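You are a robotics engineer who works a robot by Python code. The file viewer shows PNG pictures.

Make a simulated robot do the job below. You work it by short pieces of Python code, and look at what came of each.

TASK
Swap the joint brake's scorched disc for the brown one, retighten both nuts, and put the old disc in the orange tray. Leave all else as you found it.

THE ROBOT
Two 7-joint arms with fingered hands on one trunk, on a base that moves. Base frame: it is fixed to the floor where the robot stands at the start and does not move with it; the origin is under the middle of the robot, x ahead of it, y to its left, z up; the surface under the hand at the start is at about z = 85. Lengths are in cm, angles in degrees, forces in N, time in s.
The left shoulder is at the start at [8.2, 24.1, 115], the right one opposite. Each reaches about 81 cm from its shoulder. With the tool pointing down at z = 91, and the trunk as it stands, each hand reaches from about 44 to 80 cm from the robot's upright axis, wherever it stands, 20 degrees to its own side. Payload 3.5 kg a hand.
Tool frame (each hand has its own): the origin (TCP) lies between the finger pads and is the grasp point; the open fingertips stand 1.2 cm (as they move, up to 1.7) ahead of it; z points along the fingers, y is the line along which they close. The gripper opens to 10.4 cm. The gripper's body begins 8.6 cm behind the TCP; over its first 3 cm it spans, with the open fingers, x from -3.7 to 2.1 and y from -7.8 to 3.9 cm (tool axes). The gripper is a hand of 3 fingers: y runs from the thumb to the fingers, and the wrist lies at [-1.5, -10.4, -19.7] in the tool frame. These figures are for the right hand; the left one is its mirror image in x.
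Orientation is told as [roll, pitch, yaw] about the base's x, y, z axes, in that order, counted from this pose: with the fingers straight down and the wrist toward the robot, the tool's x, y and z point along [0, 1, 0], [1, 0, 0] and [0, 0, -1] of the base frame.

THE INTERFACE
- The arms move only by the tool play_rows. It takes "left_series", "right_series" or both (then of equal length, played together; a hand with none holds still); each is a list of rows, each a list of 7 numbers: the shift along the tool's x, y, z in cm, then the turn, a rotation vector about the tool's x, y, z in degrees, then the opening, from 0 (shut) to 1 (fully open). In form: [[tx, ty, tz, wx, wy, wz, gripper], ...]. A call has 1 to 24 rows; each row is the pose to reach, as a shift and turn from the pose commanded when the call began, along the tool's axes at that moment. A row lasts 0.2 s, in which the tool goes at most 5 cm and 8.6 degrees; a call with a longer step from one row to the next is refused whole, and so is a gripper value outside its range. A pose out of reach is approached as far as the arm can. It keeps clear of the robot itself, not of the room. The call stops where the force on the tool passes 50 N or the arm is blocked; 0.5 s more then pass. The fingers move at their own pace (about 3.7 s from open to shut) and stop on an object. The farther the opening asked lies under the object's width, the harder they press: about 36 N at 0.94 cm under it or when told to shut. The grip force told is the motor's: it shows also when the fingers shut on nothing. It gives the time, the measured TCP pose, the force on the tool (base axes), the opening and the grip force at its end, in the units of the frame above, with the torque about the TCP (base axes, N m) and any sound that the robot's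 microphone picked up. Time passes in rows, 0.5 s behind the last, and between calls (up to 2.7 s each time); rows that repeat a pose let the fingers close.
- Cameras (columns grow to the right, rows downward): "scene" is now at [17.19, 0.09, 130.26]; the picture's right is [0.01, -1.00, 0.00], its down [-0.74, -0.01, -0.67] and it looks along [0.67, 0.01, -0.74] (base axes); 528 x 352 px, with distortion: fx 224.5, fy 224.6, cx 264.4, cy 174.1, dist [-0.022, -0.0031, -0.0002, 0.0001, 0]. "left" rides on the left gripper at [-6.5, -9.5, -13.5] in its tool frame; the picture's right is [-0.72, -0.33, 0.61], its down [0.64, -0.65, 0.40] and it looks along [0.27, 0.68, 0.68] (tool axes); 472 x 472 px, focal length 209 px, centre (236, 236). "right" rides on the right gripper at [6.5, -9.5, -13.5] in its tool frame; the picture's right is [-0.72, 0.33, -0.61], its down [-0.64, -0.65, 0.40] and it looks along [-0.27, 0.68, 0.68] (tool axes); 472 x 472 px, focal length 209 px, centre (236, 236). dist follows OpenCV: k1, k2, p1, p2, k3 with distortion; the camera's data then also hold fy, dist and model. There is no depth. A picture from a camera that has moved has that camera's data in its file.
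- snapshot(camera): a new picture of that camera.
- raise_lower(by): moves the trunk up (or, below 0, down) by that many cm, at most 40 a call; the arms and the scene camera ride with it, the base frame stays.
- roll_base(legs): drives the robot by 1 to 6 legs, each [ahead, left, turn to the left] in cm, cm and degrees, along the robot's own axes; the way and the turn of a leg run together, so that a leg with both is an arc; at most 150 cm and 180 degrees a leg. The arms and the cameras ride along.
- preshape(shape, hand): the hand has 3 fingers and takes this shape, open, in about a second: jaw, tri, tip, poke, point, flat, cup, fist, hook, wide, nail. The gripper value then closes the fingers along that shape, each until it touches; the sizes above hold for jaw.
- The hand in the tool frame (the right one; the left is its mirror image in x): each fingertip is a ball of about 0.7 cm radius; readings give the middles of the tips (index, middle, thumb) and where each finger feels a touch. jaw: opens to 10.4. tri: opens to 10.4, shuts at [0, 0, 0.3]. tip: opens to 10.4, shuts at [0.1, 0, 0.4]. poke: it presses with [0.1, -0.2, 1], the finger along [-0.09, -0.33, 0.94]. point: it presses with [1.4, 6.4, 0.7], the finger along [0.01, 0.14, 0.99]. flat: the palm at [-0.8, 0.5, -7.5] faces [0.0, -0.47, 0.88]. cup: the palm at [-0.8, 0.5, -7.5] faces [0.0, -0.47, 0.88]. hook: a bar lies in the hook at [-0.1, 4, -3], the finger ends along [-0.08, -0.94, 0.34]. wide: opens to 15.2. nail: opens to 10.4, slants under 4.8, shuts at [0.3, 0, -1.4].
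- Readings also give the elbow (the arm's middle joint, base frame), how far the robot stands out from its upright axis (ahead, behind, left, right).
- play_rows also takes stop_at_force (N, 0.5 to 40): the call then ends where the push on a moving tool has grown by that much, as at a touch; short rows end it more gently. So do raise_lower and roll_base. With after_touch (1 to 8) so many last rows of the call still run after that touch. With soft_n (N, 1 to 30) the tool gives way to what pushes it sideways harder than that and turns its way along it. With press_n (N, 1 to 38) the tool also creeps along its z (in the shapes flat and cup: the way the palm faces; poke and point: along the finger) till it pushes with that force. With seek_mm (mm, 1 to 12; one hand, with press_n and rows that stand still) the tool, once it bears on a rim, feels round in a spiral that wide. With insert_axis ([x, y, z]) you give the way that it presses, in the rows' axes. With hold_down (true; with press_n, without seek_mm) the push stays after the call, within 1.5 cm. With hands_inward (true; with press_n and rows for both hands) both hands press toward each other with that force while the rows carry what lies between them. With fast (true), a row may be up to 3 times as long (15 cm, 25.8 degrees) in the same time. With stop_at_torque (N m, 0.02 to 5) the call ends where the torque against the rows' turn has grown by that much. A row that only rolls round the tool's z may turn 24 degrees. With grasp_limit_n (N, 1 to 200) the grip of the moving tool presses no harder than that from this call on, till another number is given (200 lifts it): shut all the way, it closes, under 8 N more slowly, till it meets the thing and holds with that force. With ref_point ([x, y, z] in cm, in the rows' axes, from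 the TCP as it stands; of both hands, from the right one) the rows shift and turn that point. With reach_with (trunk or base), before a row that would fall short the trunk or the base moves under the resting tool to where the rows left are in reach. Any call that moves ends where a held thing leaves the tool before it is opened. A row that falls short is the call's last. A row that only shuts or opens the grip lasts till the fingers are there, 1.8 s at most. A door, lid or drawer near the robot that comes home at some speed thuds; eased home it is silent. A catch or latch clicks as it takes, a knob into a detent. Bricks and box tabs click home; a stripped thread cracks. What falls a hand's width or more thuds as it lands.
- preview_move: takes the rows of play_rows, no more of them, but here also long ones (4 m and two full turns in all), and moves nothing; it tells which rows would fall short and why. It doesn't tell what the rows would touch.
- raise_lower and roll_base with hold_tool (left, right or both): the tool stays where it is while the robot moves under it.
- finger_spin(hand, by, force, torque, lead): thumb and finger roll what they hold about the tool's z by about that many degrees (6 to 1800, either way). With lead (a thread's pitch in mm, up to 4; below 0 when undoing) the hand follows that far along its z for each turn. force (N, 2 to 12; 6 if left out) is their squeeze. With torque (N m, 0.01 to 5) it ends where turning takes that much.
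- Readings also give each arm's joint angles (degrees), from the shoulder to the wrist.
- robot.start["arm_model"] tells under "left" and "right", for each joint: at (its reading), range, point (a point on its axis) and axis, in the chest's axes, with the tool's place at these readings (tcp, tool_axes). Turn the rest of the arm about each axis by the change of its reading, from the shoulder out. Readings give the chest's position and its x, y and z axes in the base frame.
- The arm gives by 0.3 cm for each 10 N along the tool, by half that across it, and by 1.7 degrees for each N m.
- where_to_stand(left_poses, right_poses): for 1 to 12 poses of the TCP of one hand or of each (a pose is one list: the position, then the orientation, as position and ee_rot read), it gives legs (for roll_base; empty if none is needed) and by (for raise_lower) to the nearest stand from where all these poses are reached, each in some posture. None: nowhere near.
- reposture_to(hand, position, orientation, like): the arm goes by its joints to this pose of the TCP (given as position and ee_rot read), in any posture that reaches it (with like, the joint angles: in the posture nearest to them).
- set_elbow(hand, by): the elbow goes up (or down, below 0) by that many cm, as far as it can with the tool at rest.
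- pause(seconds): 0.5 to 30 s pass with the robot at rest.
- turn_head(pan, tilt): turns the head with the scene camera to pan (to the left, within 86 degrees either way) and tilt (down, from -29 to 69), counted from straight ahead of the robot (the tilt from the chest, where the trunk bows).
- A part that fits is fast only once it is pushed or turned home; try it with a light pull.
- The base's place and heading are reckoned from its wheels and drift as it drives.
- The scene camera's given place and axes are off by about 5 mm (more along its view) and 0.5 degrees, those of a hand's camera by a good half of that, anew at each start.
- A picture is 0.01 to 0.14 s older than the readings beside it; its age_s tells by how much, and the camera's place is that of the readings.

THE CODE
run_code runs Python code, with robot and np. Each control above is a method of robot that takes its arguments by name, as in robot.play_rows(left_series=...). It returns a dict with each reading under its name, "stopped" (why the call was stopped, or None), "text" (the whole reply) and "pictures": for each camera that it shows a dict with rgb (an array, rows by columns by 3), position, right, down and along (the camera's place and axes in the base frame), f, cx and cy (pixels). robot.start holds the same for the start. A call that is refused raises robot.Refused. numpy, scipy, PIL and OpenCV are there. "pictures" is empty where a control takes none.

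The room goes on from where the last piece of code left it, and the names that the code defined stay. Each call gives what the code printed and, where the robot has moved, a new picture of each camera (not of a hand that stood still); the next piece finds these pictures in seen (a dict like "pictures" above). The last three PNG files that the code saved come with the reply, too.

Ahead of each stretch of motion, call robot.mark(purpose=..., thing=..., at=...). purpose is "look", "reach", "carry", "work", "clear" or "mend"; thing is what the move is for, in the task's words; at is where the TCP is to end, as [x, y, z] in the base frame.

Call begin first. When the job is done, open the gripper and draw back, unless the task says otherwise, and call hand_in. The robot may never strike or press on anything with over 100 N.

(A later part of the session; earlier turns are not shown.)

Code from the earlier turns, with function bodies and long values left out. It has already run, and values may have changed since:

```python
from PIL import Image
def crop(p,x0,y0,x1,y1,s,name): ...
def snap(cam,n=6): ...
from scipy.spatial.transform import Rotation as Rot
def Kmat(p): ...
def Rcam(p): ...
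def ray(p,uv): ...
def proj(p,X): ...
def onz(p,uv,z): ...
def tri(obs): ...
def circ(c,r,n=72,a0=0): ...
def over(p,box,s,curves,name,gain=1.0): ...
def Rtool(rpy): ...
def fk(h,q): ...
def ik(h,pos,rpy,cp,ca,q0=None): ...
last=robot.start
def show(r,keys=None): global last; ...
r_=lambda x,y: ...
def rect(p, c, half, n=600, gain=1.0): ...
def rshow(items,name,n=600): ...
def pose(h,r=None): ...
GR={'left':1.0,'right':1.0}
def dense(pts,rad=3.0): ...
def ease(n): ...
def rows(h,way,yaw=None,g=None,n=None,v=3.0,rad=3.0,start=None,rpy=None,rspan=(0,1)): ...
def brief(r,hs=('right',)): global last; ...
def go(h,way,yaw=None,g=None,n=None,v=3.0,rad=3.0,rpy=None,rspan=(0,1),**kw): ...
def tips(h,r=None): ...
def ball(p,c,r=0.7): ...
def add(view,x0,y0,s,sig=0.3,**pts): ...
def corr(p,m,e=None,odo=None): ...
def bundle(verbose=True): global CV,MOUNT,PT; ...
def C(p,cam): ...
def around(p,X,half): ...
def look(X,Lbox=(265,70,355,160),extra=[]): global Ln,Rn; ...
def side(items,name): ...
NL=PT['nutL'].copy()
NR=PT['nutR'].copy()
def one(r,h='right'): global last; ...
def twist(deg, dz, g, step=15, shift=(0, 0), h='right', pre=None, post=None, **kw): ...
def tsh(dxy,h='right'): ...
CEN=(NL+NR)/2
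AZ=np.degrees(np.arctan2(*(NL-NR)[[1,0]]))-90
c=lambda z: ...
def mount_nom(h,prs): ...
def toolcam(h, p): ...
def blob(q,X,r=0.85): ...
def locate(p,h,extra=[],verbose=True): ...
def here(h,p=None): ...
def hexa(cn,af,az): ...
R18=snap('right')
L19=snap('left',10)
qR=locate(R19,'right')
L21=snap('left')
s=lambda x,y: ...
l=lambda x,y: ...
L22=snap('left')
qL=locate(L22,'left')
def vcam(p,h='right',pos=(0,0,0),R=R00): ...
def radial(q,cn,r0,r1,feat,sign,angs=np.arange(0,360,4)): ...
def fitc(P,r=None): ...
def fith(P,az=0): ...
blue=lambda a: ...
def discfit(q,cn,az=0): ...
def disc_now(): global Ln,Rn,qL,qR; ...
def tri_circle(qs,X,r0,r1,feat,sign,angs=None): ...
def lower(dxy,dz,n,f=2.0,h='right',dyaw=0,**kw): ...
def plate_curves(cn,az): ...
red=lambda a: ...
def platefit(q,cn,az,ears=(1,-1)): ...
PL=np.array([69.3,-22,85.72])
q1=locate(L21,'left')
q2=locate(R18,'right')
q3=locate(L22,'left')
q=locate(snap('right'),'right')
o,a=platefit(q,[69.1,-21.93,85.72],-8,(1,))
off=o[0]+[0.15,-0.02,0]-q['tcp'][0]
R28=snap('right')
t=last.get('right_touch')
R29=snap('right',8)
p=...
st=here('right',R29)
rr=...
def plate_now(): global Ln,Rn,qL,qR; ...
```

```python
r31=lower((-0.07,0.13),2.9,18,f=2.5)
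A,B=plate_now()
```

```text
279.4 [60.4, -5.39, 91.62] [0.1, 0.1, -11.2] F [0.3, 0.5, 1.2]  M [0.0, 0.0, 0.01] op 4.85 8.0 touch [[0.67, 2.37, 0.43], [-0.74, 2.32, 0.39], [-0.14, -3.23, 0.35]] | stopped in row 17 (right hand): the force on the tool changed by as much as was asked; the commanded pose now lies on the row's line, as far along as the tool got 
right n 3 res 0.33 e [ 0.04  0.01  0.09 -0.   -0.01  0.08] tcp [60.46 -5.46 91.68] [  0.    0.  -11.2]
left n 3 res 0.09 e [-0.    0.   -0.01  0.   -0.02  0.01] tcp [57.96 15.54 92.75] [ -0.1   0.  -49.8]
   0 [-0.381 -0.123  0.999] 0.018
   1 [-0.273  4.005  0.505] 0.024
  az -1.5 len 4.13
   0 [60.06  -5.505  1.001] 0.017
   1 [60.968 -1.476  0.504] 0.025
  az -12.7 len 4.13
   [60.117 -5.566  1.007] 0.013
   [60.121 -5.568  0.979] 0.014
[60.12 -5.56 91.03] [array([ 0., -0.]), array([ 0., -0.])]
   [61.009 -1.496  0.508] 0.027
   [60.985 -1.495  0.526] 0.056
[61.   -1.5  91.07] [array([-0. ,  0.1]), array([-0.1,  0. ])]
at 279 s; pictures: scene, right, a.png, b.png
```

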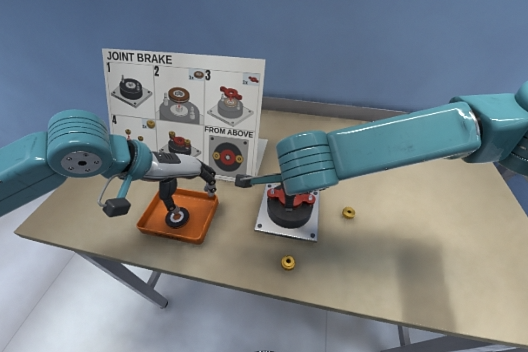

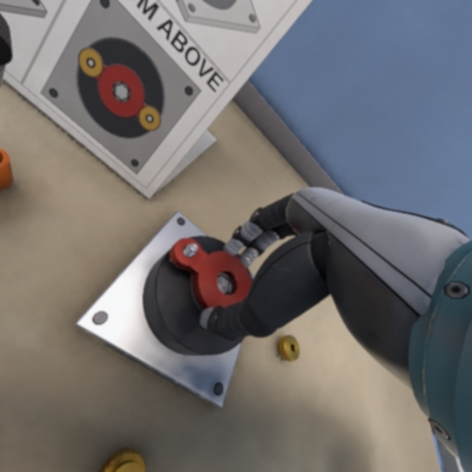

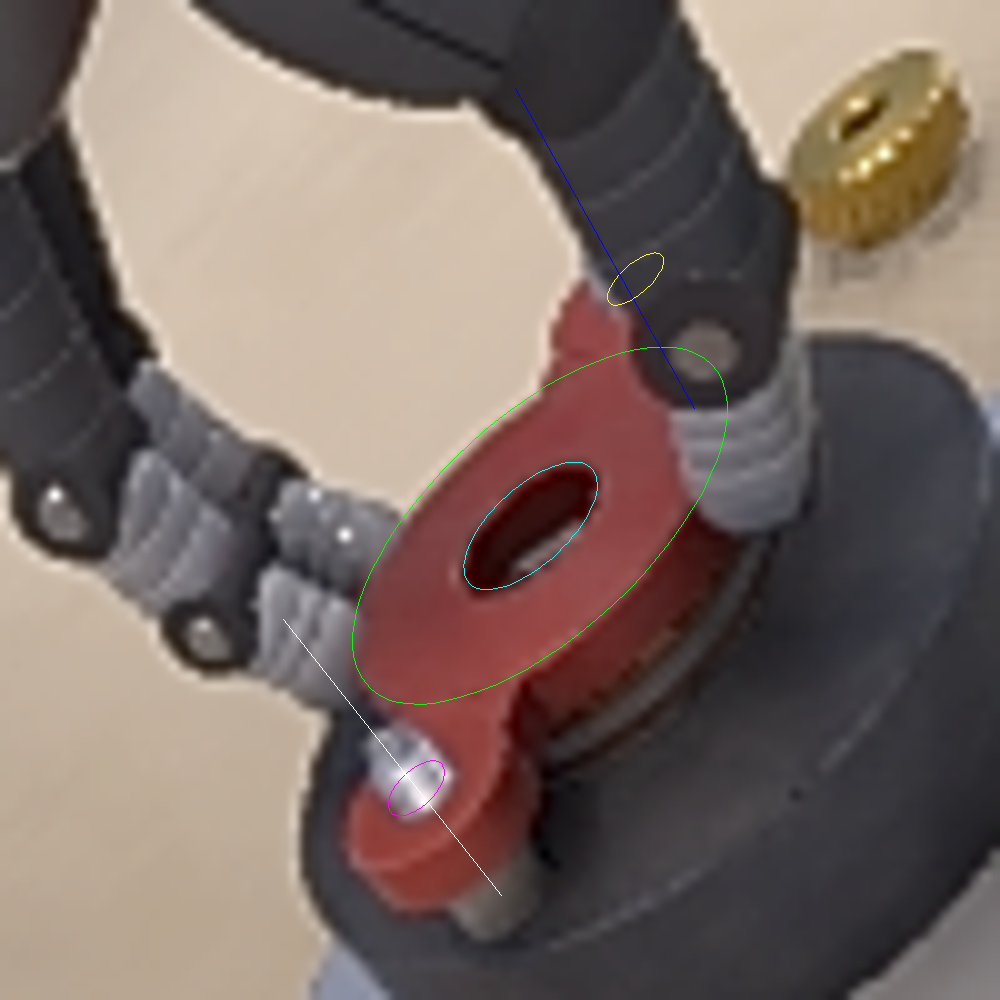

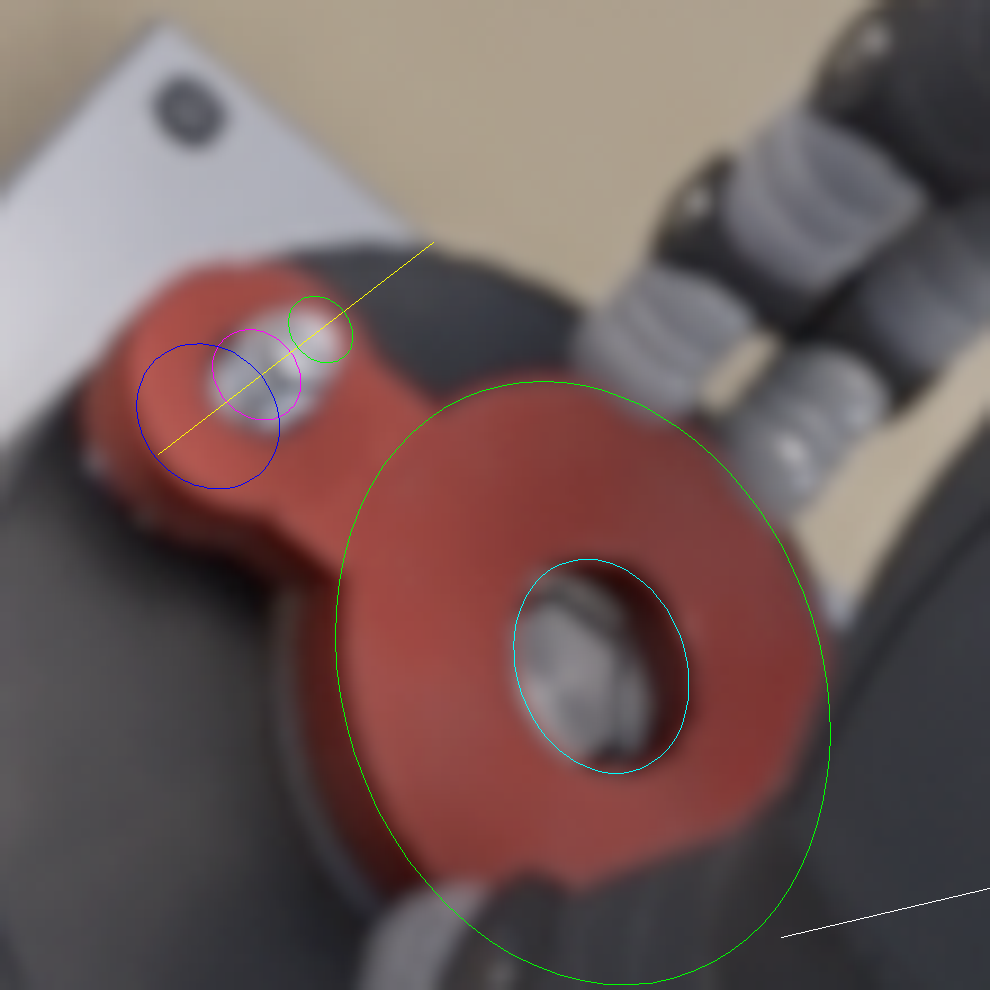

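```python
S31=snap('scene',8);qS=locate(S31,'scene');q21=locate(L21,'left');q19=locate(L19,'left')
lum=lambda a:a[...,0]+a[...,1]
N1=tri_circle([qR,qL,q21,qS],[59.0,-19.5,86.5],0.05,0.8,lum,1)
N2=tri_circle([qL,q21,q19,qS],[47.2,-4.5,86.5],0.05,0.8,lum,1)
def nutc(N,up=True):
    N=np.array(N,float)
    if up: return [circ(N,1.35),circ(N-[0,0,1.1],1.35),circ(N-[0,0,1.55],1.0),circ(N,.4)]
    return [circ(N,1.0),circ(N-[0,0,0.45],1.35),circ(N-[0,0,1.55],1.35),circ(N,.4)]
def multi(items,name):
    ims=[]
    for q,X,half,s,cs in items:
        over(q,around(q,X,half),s,cs,'/tmp/t.jpg'); ims.append(np.array(Image.open('/tmp/t.jpg')))
    H=max(i.shape[0] for i in ims); Image.fromarray(np.hstack([np.pad(i,((0,H-i.shape[0]),(0,0),(0,0))) for i in ims])).save(name)
multi([(q,N1,22,13,nutc(N1)) for q in (qR,qL,q21)],'a.png')
multi([(qL,N2,24,12,nutc(N2,0)),(q21,N2,36,8,nutc(N2,0)),(qS,N2,12,24,nutc(N2,0))],'b.png')
```

```text
left n 3 res 0.12 e [ 0.   -0.07  0.05 -0.05 -0.01  0.01] tcp [60.33 -5.59 94.46] [  0.3   0.1 -21.9]
left n 3 res 0.11 e [-0.1  -0.05  0.05  0.01 -0.06  0.02] tcp [60.06 -5.64 94.17] [ -0.2  -0.1 -21.9]
   [ 59.009 -19.637   0.353] 0.019
   [ 59.005 -19.426   0.335] 0.054
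   [ 59.002 -19.524   0.452] 0.012
   [ 59.022 -19.519   0.371] 0.008
[ 59.01 -19.53  86.3 ] [array([-0.6, -0.3]), array([ 0. , -0.4]), array([-0.1, -0.1]), array([0.1, 0. ])]
   [47.394 -4.538  0.45 ] 0.013
   [47.417 -4.545  0.484] 0.009
   [47.421 -4.533  0.484] 0.006
   [47.42  -4.554  0.439] 0.013
[47.41 -4.54 86.33] [array([-0.2,  0. ]), array([0.1, 0.1]), array([0.2, 0. ]), array([-0.1,  0. ])]
at 279 s; pictures: a.png, b.png
```

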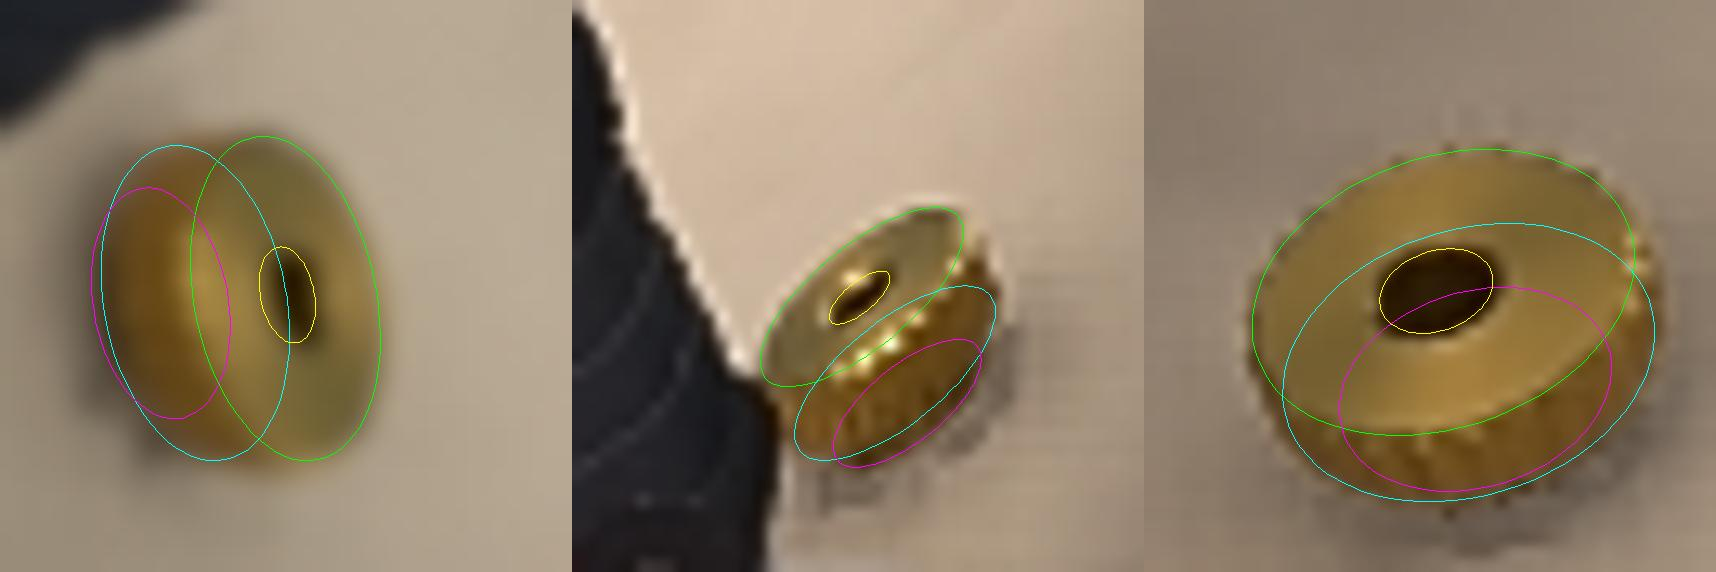

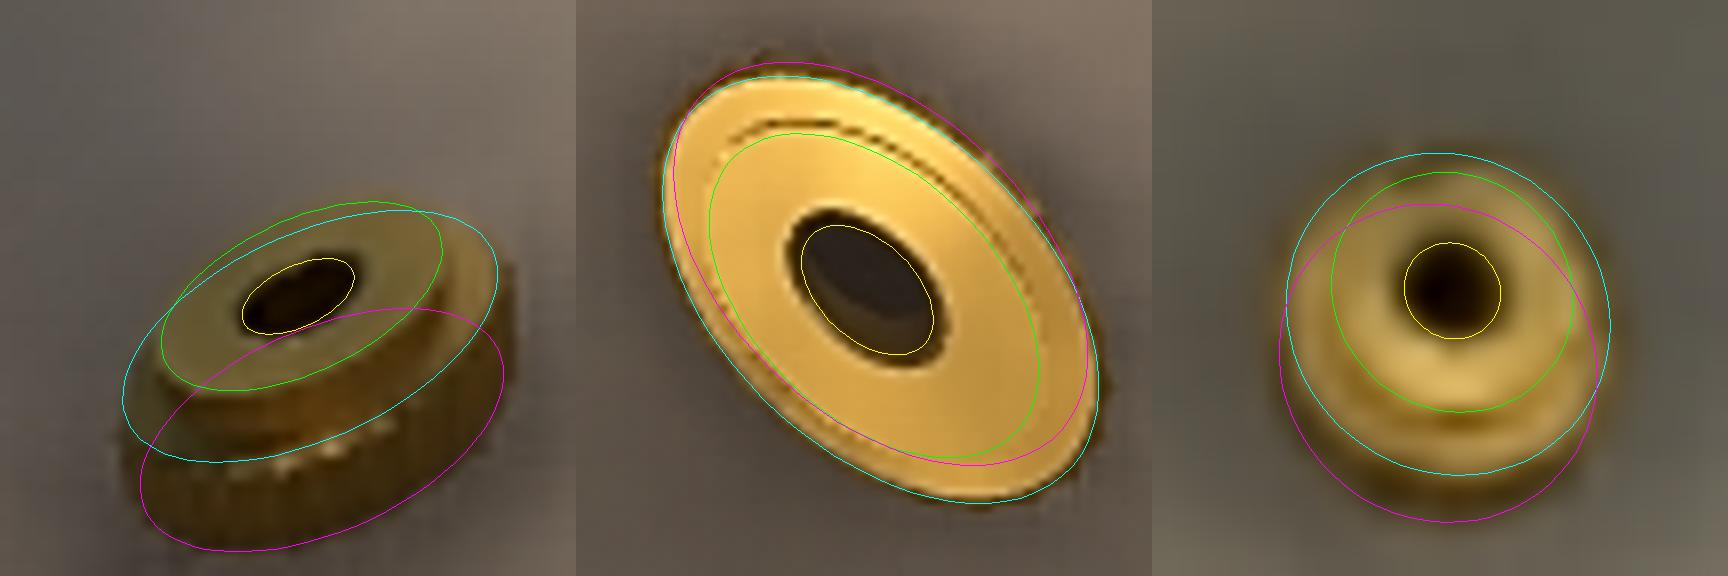

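```python
robot.mark(purpose='clear',thing='red plate',at=[60.45,-5.45,91.6])
one(robot.play_rows(right_series=[[0,0,0,0,0,0,0.64]]))
robot.mark(purpose='reach',thing='left nut',at=[59.0,-19.5,86.25])
st=here('right'); p=st[0]
rr=rows('right',[[p[0],p[1],95.5],[59.0,-19.47,94],[59.0,-19.47,86.9]],90,0.64,n=18,rad=3,start=st,rspan=(0.07,0.95))
for x in rr[5:]: x[6]=0.38
GR['right']=0.38
pv=robot.preview_move(right_series=rr)['text']; assert pv.startswith('every'),pv
one(robot.play_rows(right_series=rr)); print(last['right_joint angles'],last['right_elbow'])
Rn=snap('right');q=locate(Rn,'right')
def nutfit(q,X):
    X=np.array(X,float)
    for it in range(3):
        cc,e=fitc(radial(q,X,0.05,0.8,lum,1)); X[:2]=cc[:2]
    print('nut hole',cc,e); return X
X=nutfit(q,N1); off=X+[0,0.06,0]-q['tcp'][0]; print(off)
over(q,around(q,X,50),8,nutc(X),'a.png')
L32=snap('left');qL=locate(L32,'left'); over(qL,around(qL,c(90.5),45),10,plate_curves(c(90.95),AZ),'b.png',gain=1.3)
```

```text
280.6 [60.39, -5.4, 91.6] [0.1, 0.1, -11.2] F [0.4, -0.3, 0.0] [0.07, 0.1, 0.28] M [0.04, 0.02, -0.03] op 6.64 0.1 touch None | None 
284.7 [58.97, -19.4, 86.87] [-0.3, -0.1, 89.9] F [-0.7, -0.9, 0.9]  M [-0.02, 0.06, 0.01] op 3.91 0.1 touch None | None 
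[96.8, 57.2, -102.8, 104.0, 116.1, -50.7, -57.2] [40.49, -47.76, 114.03]
right n 1 res 0.09 e [ 0.05 -0.04 -0.05  0.05  0.01  0.01] tcp [ 58.96 -19.52  86.94] [-0.3 -0.1 89.9]
nut hole [ 59.003 -19.556   0.389] 0.012
[ 0.04235164  0.02398913 -0.63609042]
left n 2 res 0.01 e [-0.    0.01 -0.01  0.01 -0.   -0.01] tcp [57.97 15.54 92.78] [ -0.1   0.  -49.9]
at 285 s; pictures: scene, right, a.png, b.png
```

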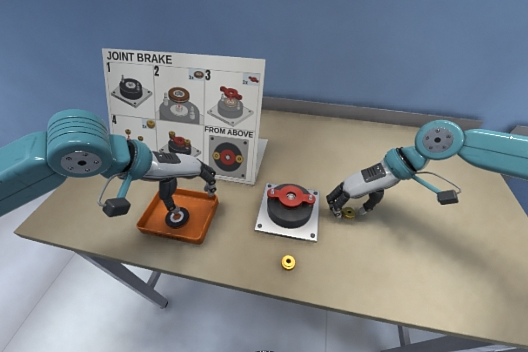

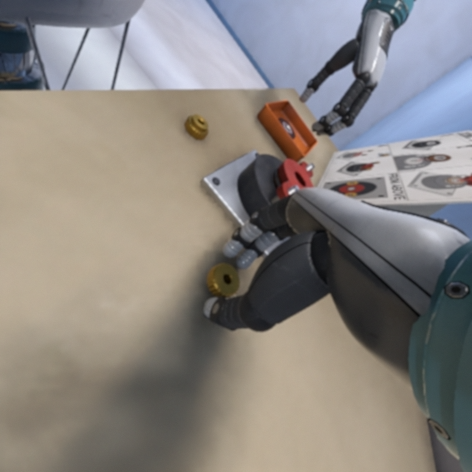

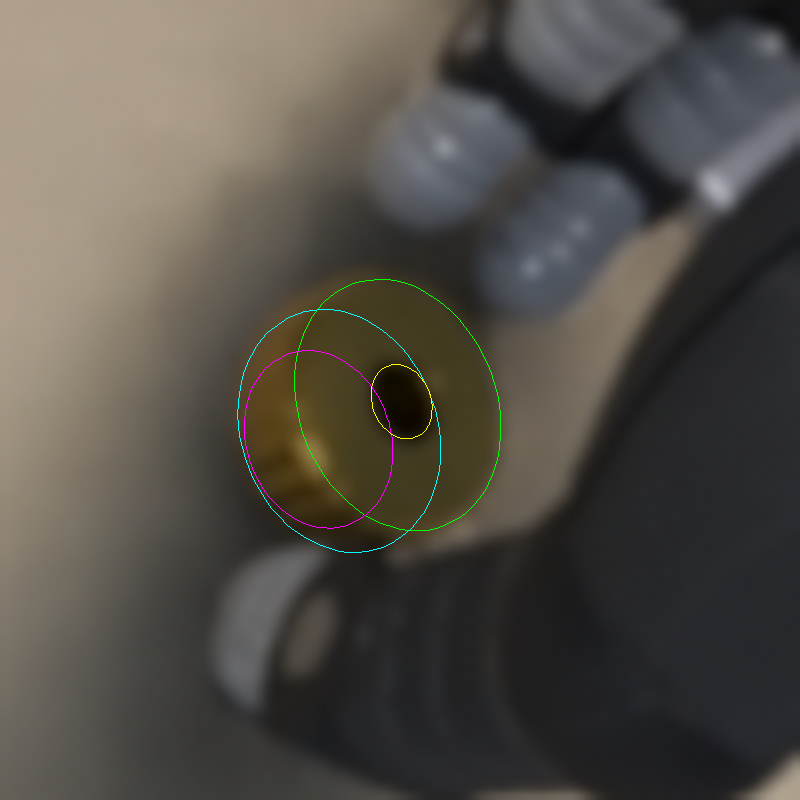

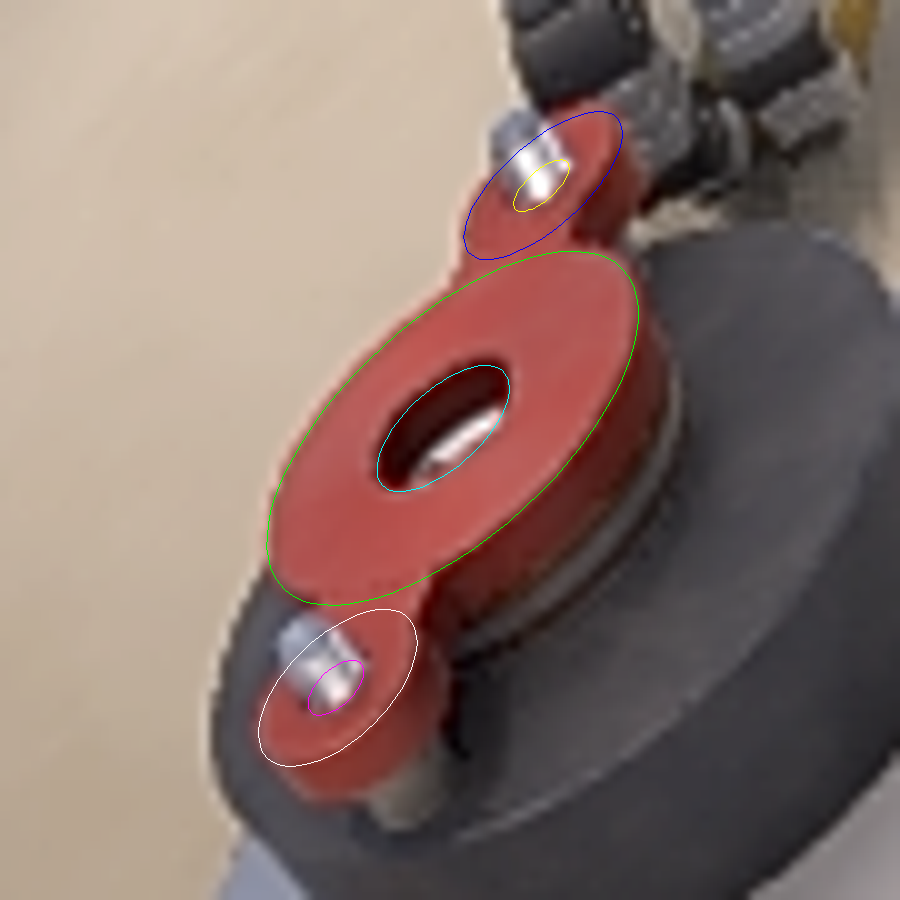

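```python
one(robot.play_rows(right_series=[[-0.02,0,0.35,0,0,0,0.38],[-0.03,0,0.62,0,0,0,0.38],[-0.03,0,0.62,0,0,0,0.0]],grasp_limit_n=8)); GR['right']=0
print(last['right_fingertips']); R33=snap('right')
t=last.get('right_touch'); assert t and all(x is not None for x in t) and 1.8<last['right_opening']<2.8
X=nutfit(vcam(R33),[0,0,0.05]); assert np.abs(X[:2]).max()<0.25
robot.mark(purpose='carry',thing='left nut',at=[61.0,-1.45,93.1])
st=here('right',R33); p=st[0]
tg=NL[:2]-(Rot.from_euler('z',190,degrees=True).as_matrix()@X)[:2]
rr=rows('right',[[p[0],p[1],95],[tg[0],tg[1],95.2],[tg[0],tg[1],94.1]],190,0.0,n=21,rad=4,start=st,rspan=(0.05,1))
pv=robot.preview_move(right_series=rr)['text']; assert pv.startswith('every'),pv
r34=one(robot.play_rows(right_series=rr)); print(last['right_joint angles'],last['right_elbow'])
def nut_now(N):
    global Rn,Ln,qR,qL,qS
    Rn=snap('right',8);Ln=snap('left',8);Sn=snap('scene',4)
    qR=locate(Rn,'right');qL=locate(Ln,'left');qS=locate(Sn,'scene'); tp,R=qR['tcp']
    nutfit(vcam(Rn),[0,0,0.05])
    X=nutfit(qR,tp+[0,0,0.05]); X=tri_circle([qR,qL],X,0.05,0.8,lum,1)
    ax=[np.array([[*N[:2],90],[*N[:2],95]])]
    cs=[circ(X,1.4),circ(X-[0,0,1.05],1.4)]+ax
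    multi([(qR,X,40,8,cs),(qL,X,27,12,cs),(qS,X,20,16,cs)],'a.png'); print('offset',(X-N).round(2))
    return X
X=nut_now(NL)
```

```text
286.7 [59.05, -19.46, 86.21] [-0.3, -0.1, 89.9] F [-0.1, -0.6, 0.5]  M [-0.02, 0.0, 0.0] op 2.17 7.4 touch [[0.6, 1.35, 0.42], [-0.54, 1.34, 0.4], [0.14, -1.44, 0.29]] | None 
[[0.84, 1.87, 0.4], [-0.88, 1.69, 0.34], [0.01, -1.98, 0.25]]
nut hole [-0.023  0.078  0.37 ] 0.022
291.4 [60.86, -1.47, 94.1] [0.1, -0.4, -170.1] F [-1.3, -1.0, -1.0]  M [0.03, 0.02, -0.03] op 2.11 7.8 touch [[0.67, 1.39, 0.44], [-0.6, 1.3, 0.38], [0.07, -1.38, 0.3]] | None 
[99.8, -6.6, -95.0, 44.2, 119.4, -114.2, -134.3] [51.09, -17.8, 115.02]
right n 3 res 0.17 e [ 0.06  0.    0.07  0.    0.   -0.02] tcp [60.93 -1.46 94.05] [  -0.    -0.2 -170.2]
left n 3 res 0.1 e [-0.01  0.01 -0.01  0.01 -0.01  0.01] tcp [57.95 15.56 92.76] [ -0.1   0.  -49.8]
nut hole [-0.026  0.077  0.38 ] 0.012
nut hole [60.97  -1.529  0.38 ] 0.012
   [60.947 -1.517  0.382] 0.012
   [60.907 -1.579  0.404] 0.034
[60.92 -1.54 94.07] [array([ 0. , -0.4]), array([-0.1,  0.3])]
offset [-0.08 -0.09  1.45]
at 291 s; pictures: scene, right, a.png
```

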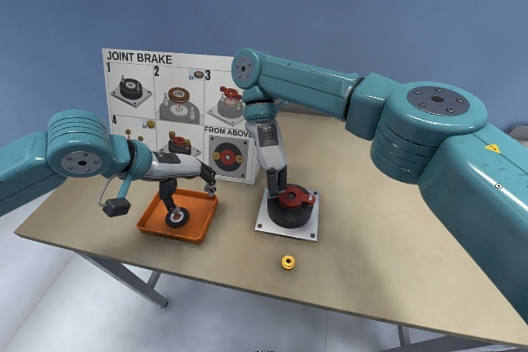

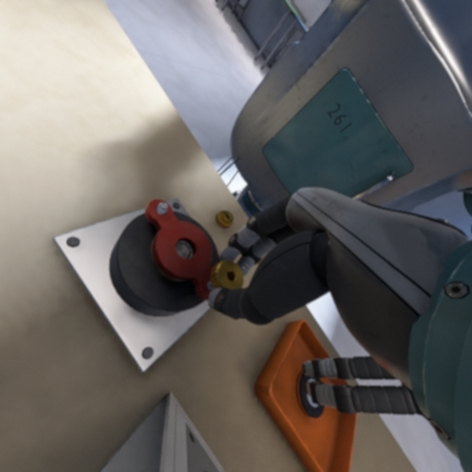

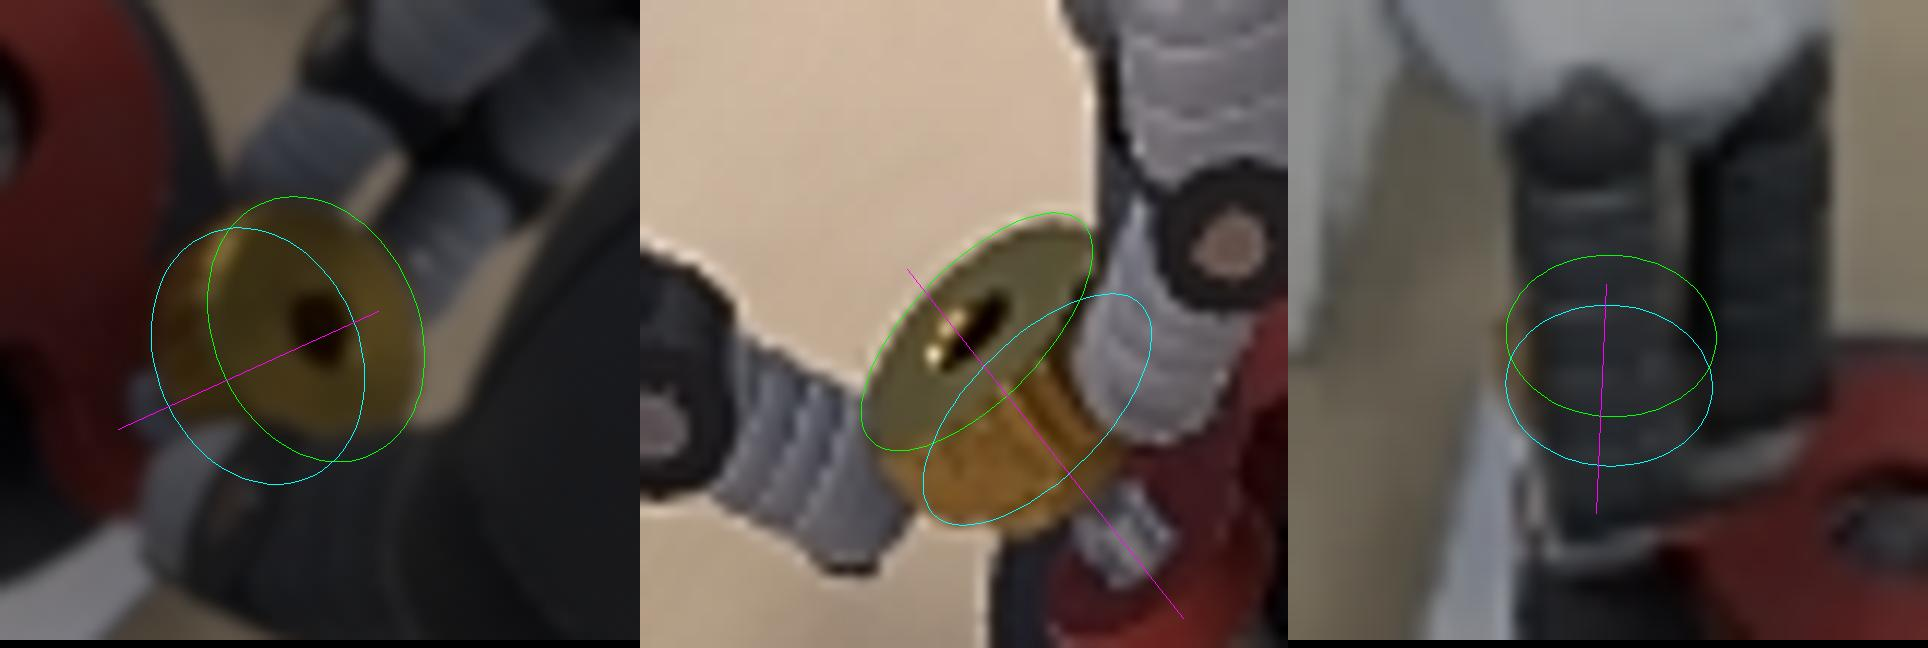

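```python
r35=lower((0.06,0.08),1.3,12,f=2.5)
X=nut_now(NL)
```

```text
293.7 [60.89, -1.24, 93.2] [0.2, -0.3, -170.1] F [-1.1, 0.0, -2.0]  M [-0.02, -0.02, -0.01] op 2.07 8.2 touch [[0.69, 1.4, 0.45], [-0.52, 1.24, 0.37], [0.12, -1.43, 0.33]] | stopped in row 9 (right hand): the force on the tool changed by as much as was asked; the commanded pose now lies on the row's line, as far along as the tool got 
right n 3 res 1.94 e [ 0.05  0.08 -0.01  0.28 -0.04 -0.23] tcp [61.07 -1.3  93.14] [ 1.000e-01 -1.000e-01 -1.705e+02]
left n 3 res 0.09 e [-0.01  0.01 -0.01  0.01 -0.01  0.01] tcp [57.95 15.56 92.75] [ -0.1   0.  -49.8]
nut hole [-0.009  0.119  0.375] 0.012
nut hole [61.094 -1.42   0.376] 0.014
   [61.048 -1.399  0.378] 0.013
   [60.965 -1.489  0.414] 0.023
[60.99 -1.43 93.13] [array([ 0. , -0.7]), array([-0.2,  0.5])]
offset [-0.01  0.02  0.51]
at 294 s; pictures: scene, right, a.png
```

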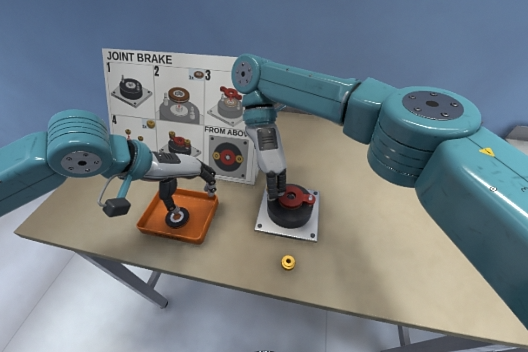

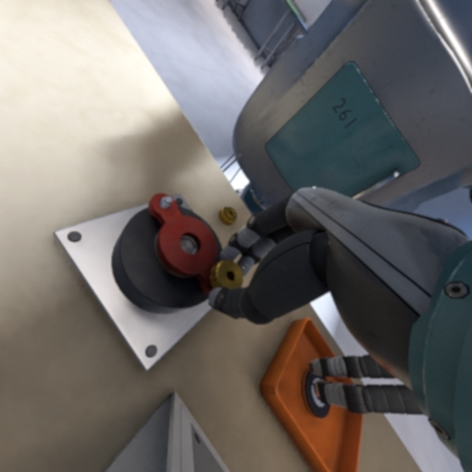

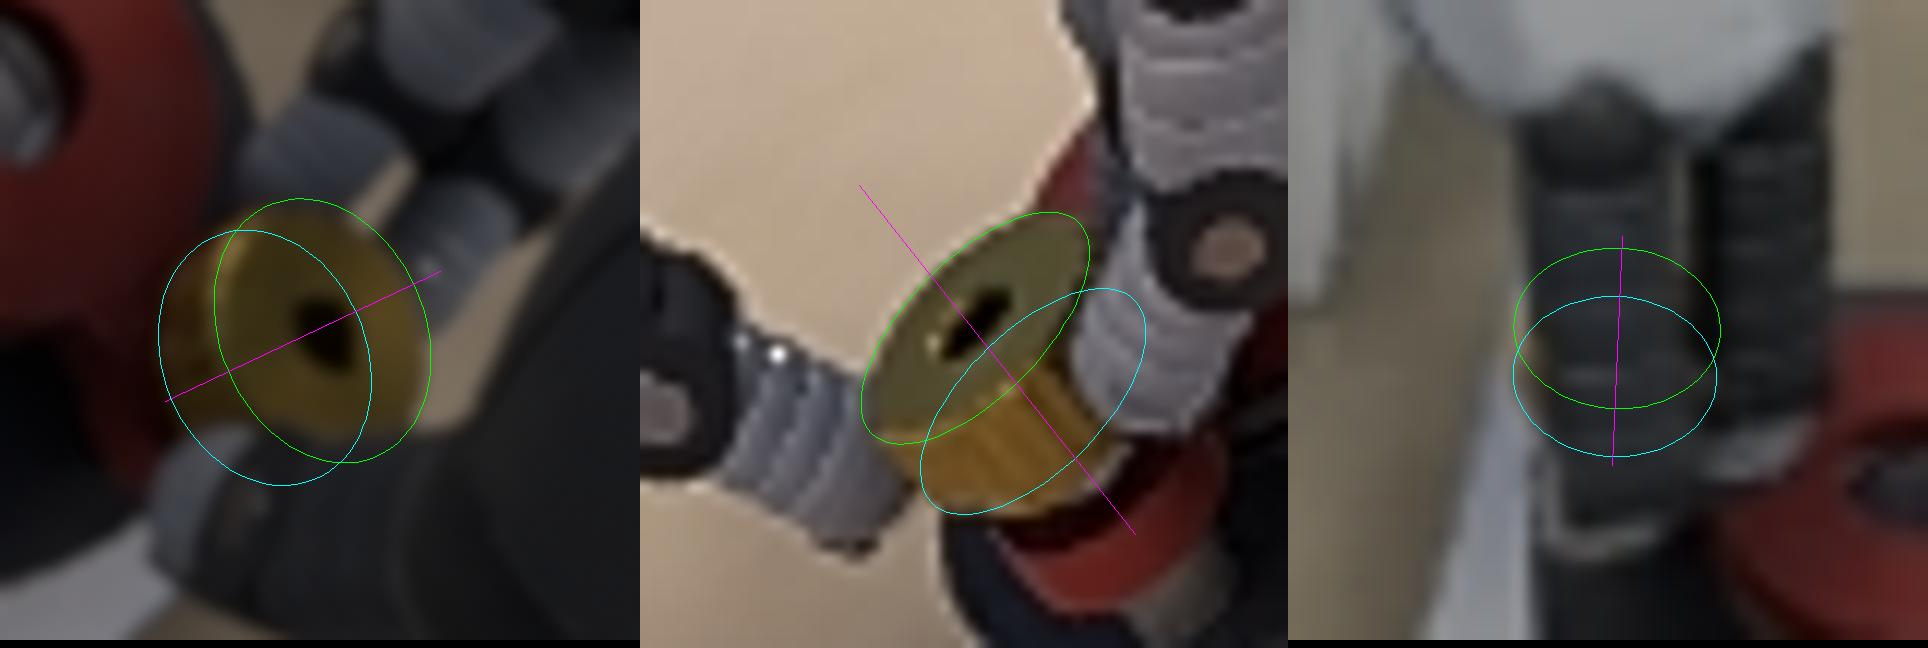

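```python
robot.mark(purpose='work',thing='left nut',at=[61.0,-1.45,92.55])
twist(-185,-0.066-0.08,0.0,step=13,shift=(0.14,0))
if not last['stopped']:
    one(robot.play_rows(right_series=[[0,0,-0.12,0,0,0,0],[0,0,-0.24,0,0,0,0]]))
X=nut_now(NL)
```

```text
297.1 [60.91, -1.43, 93.08] [0.2, 0.0, 5.1] F [-0.9, -3.8, -1.0]  M [-0.03, -0.01, 0.04] op 2.07 7.8 touch [[0.74, 1.18, 0.44], [-0.63, 1.22, 0.34], [-0.22, -1.41, 0.34]] | None 
297.7 [60.99, -1.46, 93.15] [0.2, 0.0, 5.1] F [-1.0, -2.6, -3.7]  M [0.03, 0.03, 0.02] op 2.1 8.2 touch [[0.67, 1.19, 0.39], [-0.59, 1.25, 0.42], [-0.08, -1.46, 0.28]] | None 
right n 3 res 0.26 e [ 0.02  0.01  0.13 -0.02 -0.04  0.07] tcp [61.   -1.43 93.18] [ 0.2 -0.   5.1]
left n 3 res 0.07 e [-0.    0.01 -0.01  0.   -0.01  0.  ] tcp [57.97 15.52 92.76] [ -0.1   0.  -49.8]
nut hole [-0.145  0.008  0.394] 0.023
nut hole [60.851 -1.433  0.393] 0.022
   [61.005 -1.522  0.4  ] 0.022
   [60.974 -1.514  0.359] 0.025
[60.99 -1.52 93.03] [array([-0.1,  0.1]), array([-0.1,  0. ])]
offset [-0.01 -0.07  0.41]
at 298 s; pictures: scene, right, a.png
```

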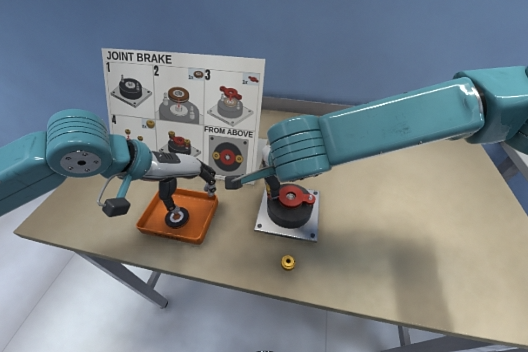

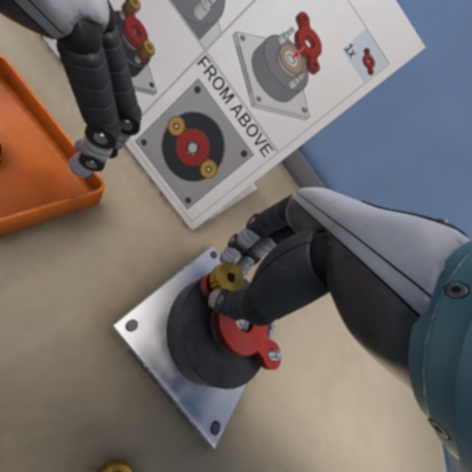

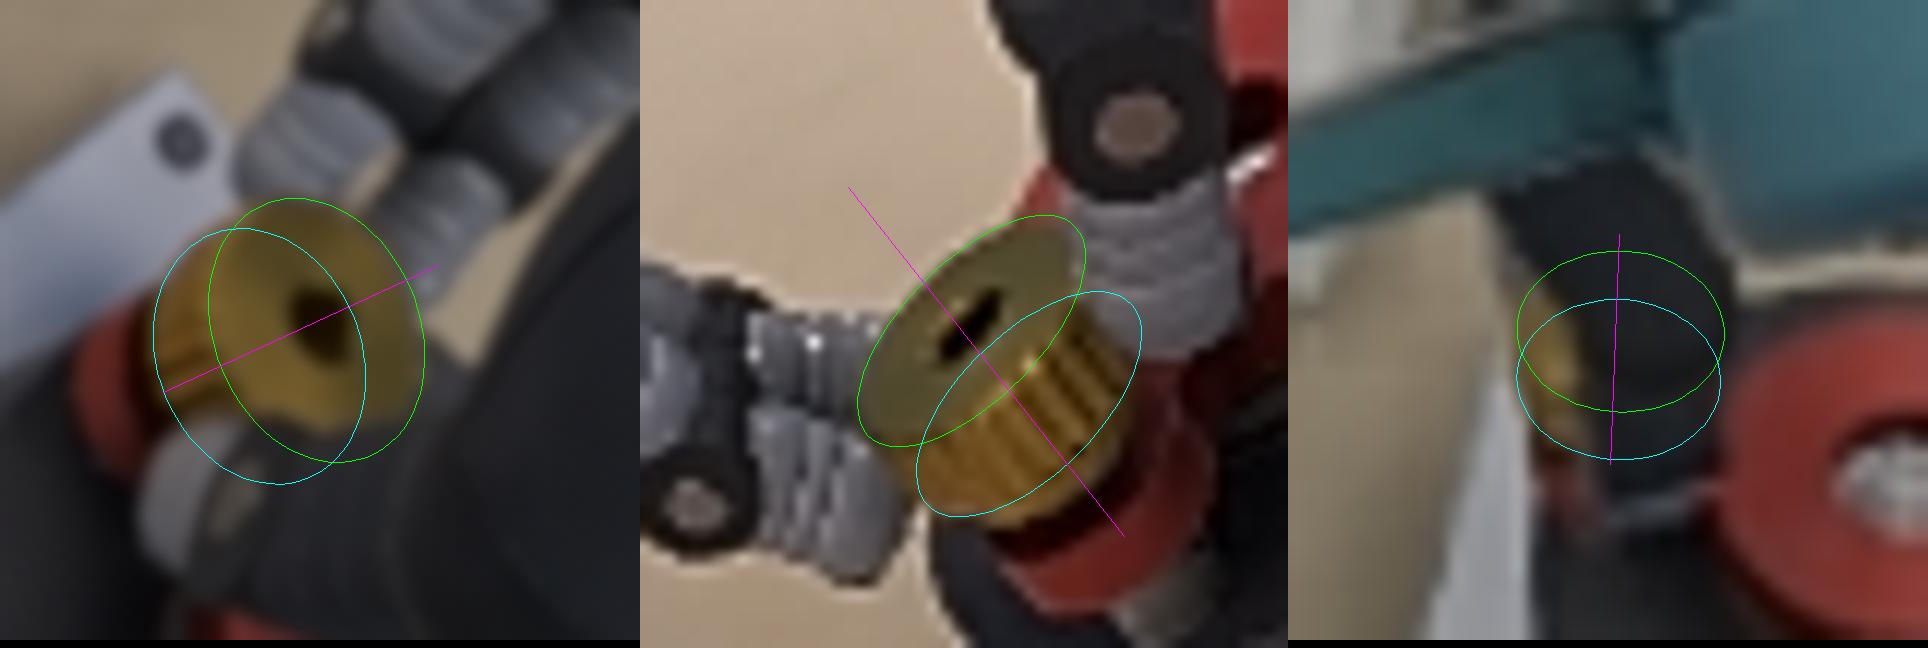

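```python
tot=185; back=-0.25; sh=tsh([0,-0.06])
for i in range(8):
    twist(190,back,0.33,step=17,pre=0.33,shift=sh); back=0; sh=(0,0)
    if last['stopped']: break
    twist(-190,-0.066,0.0,step=15 if tot<1130 else 10,pre=0.0,grasp_limit_n=8 if tot<1130 else 14,stop_at_torque=0.14); tot+=190
    if last['stopped'] or np.linalg.norm(last['right_ft_force'])>8 or last['right_moment'][2]>0.1: break
print(tot,last['right_fingertips'])
X=nut_now(NL)
```

```text
302.9 [60.98, -1.46, 93.13] [0.0, -0.3, -164.7] F [0.4, 0.3, 0.8]  M [0.01, -0.01, -0.01] op 3.21 0.1 touch None | None 
307.0 [61.03, -1.5, 92.94] [-0.2, 0.0, 4.8] F [-3.8, 1.4, 0.4]  M [0.0, 0.02, 0.03] op 2.12 7.9 touch [[0.69, 1.23, 0.5], [-0.64, 1.2, 0.45], [0.0, -1.52, 0.24]] | None 
311.0 [61.03, -1.51, 92.93] [0.2, -0.3, -164.9] F [-0.1, 0.1, 1.1]  M [-0.02, 0.01, 0.01] op 3.26 0.0 touch None | None 
314.9 [60.94, -1.36, 92.92] [0.0, -0.1, 5.4] F [-3.8, 1.1, 0.1]  M [0.02, 0.03, -0.01] op 2.15 7.8 touch [[0.68, 1.19, 0.43], [-0.64, 1.28, 0.35], [-0.07, -1.39, 0.34]] | None 
319.7 [61.04, -1.34, 92.95] [-0.1, -0.5, -164.8] F [-0.5, 0.1, 0.5]  M [-0.03, -0.01, -0.03] op 3.38 0.1 touch None | None 
323.6 [60.97, -1.29, 92.77] [0.0, -0.3, 5.2] F [-3.0, -1.5, 1.3]  M [-0.03, 0.0, 0.03] op 2.13 7.1 touch [[0.64, 1.29, 0.42], [-0.72, 1.24, 0.46], [-0.19, -1.37, 0.26]] | None 
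327.9 [61.08, -1.35, 92.91] [0.1, -0.2, -164.9] F [0.0, -0.6, 0.1]  M [0.01, 0.03, -0.02] op 3.56 0.0 touch None | None 
332.0 [60.96, -1.29, 92.69] [0.0, 0.0, 5.0] F [-3.3, 1.4, -0.2]  M [-0.03, 0.01, -0.02] op 2.33 7.8 touch [[0.6, 1.15, 0.41], [-0.61, 1.29, 0.46], [-0.08, -1.49, 0.31]] | None 
336.6 [61.11, -1.54, 92.71] [0.3, 0.0, -165.1] F [-0.7, -0.8, 0.1]  M [-0.01, -0.01, 0.02] op 3.52 0.1 touch None | None 
340.5 [61.05, -1.36, 92.68] [0.2, -0.2, 4.9] F [-2.9, 2.7, 0.9]  M [0.03, 0.0, 0.05] op 2.42 8.1 touch [[0.6, 1.22, 0.46], [-0.8, 1.22, 0.26], [0.04, -1.6, 0.2]] | None 
344.9 [61.04, -1.45, 92.63] [0.0, -0.5, -164.9] F [0.5, -0.4, -0.2]  M [0.06, 0.01, 0.0] op 3.5 0.1 touch None | None 
350.1 [61.04, -1.46, 92.5] [0.0, 0.0, 5.1] F [-2.7, -0.5, -0.5]  M [-0.01, 0.08, 0.03] op 2.24 13.9 touch [[0.82, 1.18, 0.46], [-0.59, 1.17, 0.34], [0.05, -1.49, 0.4]] | None 
354.1 [61.03, -1.43, 92.51] [0.0, -0.2, -165.1] F [-0.8, 0.0, -0.3]  M [-0.01, 0.02, 0.0] op 3.47 0.0 touch None | None 
359.1 [60.98, -1.25, 92.56] [0.2, 0.0, 5.2] F [-5.1, 0.3, 0.2]  M [0.01, 0.03, 0.1] op 2.15 14.3 touch [[0.76, 1.22, 0.3], [-0.72, 1.33, 0.37], [-0.21, -1.38, 0.23]] | None 
364.0 [60.98, -1.43, 92.55] [0.0, -0.1, -164.9] F [0.2, -0.5, 0.4]  M [-0.03, 0.02, -0.01] op 3.45 0.0 touch None | None 
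366.3 [61.03, -1.65, 92.51] [0.5, 0.1, 175.6] F [-0.1, 0.3, 0.1]  M [0.02, 0.01, 0.12] op 2.22 14.1 touch [[0.64, 1.29, 0.4], [-0.66, 1.4, 0.4], [-0.16, -1.28, 0.31]] | stopped in row 5 (right hand): the torque grew by the amount asked; the commanded pose is now the measured one 
1705 [[0.89, 1.71, 0.41], [-0.85, 1.73, 0.47], [-0.24, -1.8, 0.31]]
right n 3 res 0.16 e [ 0.09  0.    0.05  0.03  0.01 -0.01] tcp [61.07 -1.65 92.58] [3.000e-01 1.000e-01 1.754e+02]
left n 3 res 0.08 e [-0.01  0.02 -0.01  0.01 -0.01  0.01] tcp [57.95 15.57 92.75] [ -0.1   0.  -49.8]
nut hole [ 0.191 -0.175  0.321] 0.037
nut hole [61.    -1.487  0.401] 0.018
   [60.981 -1.472  0.399] 0.016
   [60.941 -1.526  0.392] 0.028
[60.96 -1.49 92.61] [array([-0.1, -0.4]), array([-0.2,  0.2])]
offset [-0.04 -0.04 -0.01]
at 366 s; pictures: scene, right, a.png
```

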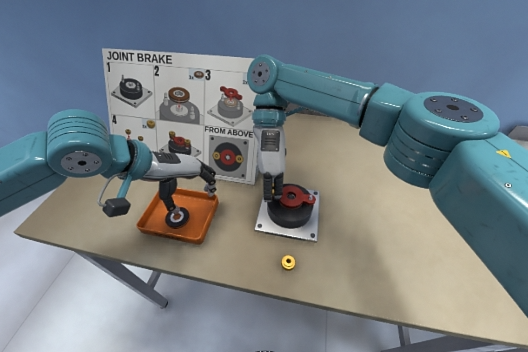

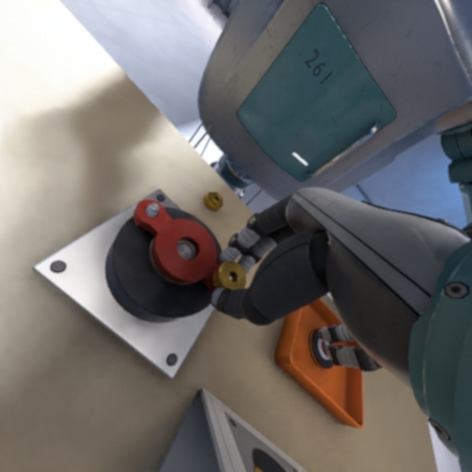

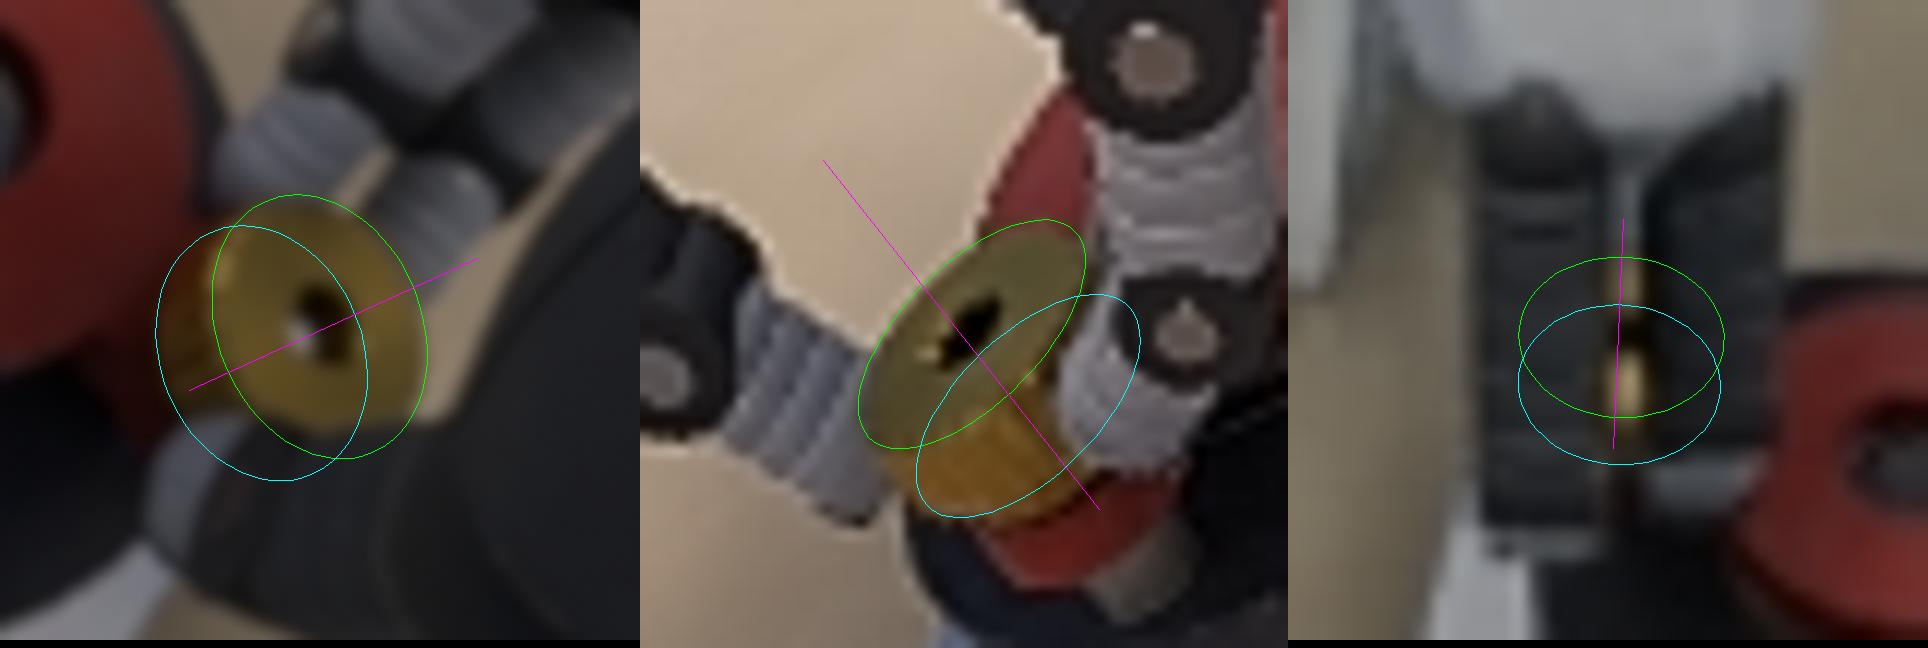

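```python
La=Ln
one(robot.play_rows(right_series=[[0,0,0,0,0,2.5*i,0] for i in range(1,21)],grasp_limit_n=20,stop_at_torque=0.17))
print(last['right_fingertips'])
X=nut_now(NL)
b=around(qL,NL,22); side([(La,b,18),(Ln,b,18)],'b.png')
```

```text
369.0 [60.96, -1.67, 92.65] [0.7, 0.5, 160.7] F [1.2, -0.7, -0.2]  M [-0.01, 0.0, 0.29] op 1.97 20.1 touch [[0.7, 1.27, 0.47], [-0.88, 1.38, 0.44], [-0.18, -1.29, 0.26]] | stopped in row 7 (right hand): the torque grew by the amount asked; the commanded pose is now the measured one 
[[0.92, 1.57, 0.32], [-1.02, 1.78, 0.38], [-0.24, -1.8, 0.31]]
right n 3 res 0.11 e [ 0.08 -0.05 -0.01  0.04  0.05  0.02] tcp [60.97 -1.65 92.58] [  0.6   0.6 160.7]
left n 3 res 0.18 e [-0.02 -0.   -0.02  0.02 -0.    0.02] tcp [57.95 15.57 92.74] [ -0.1   0.  -49.8]
nut hole [ 0.038 -0.161  0.394] 0.026
nut hole [60.985 -1.482  0.391] 0.028
   [60.98  -1.47   0.393] 0.026
   [60.91  -1.519  0.388] 0.025
[60.94 -1.49 92.61] [array([-0.2, -0.5]), array([-0.3,  0.3])]
offset [-0.06 -0.04 -0.01]
at 369 s; pictures: scene, right, a.png, b.png
```

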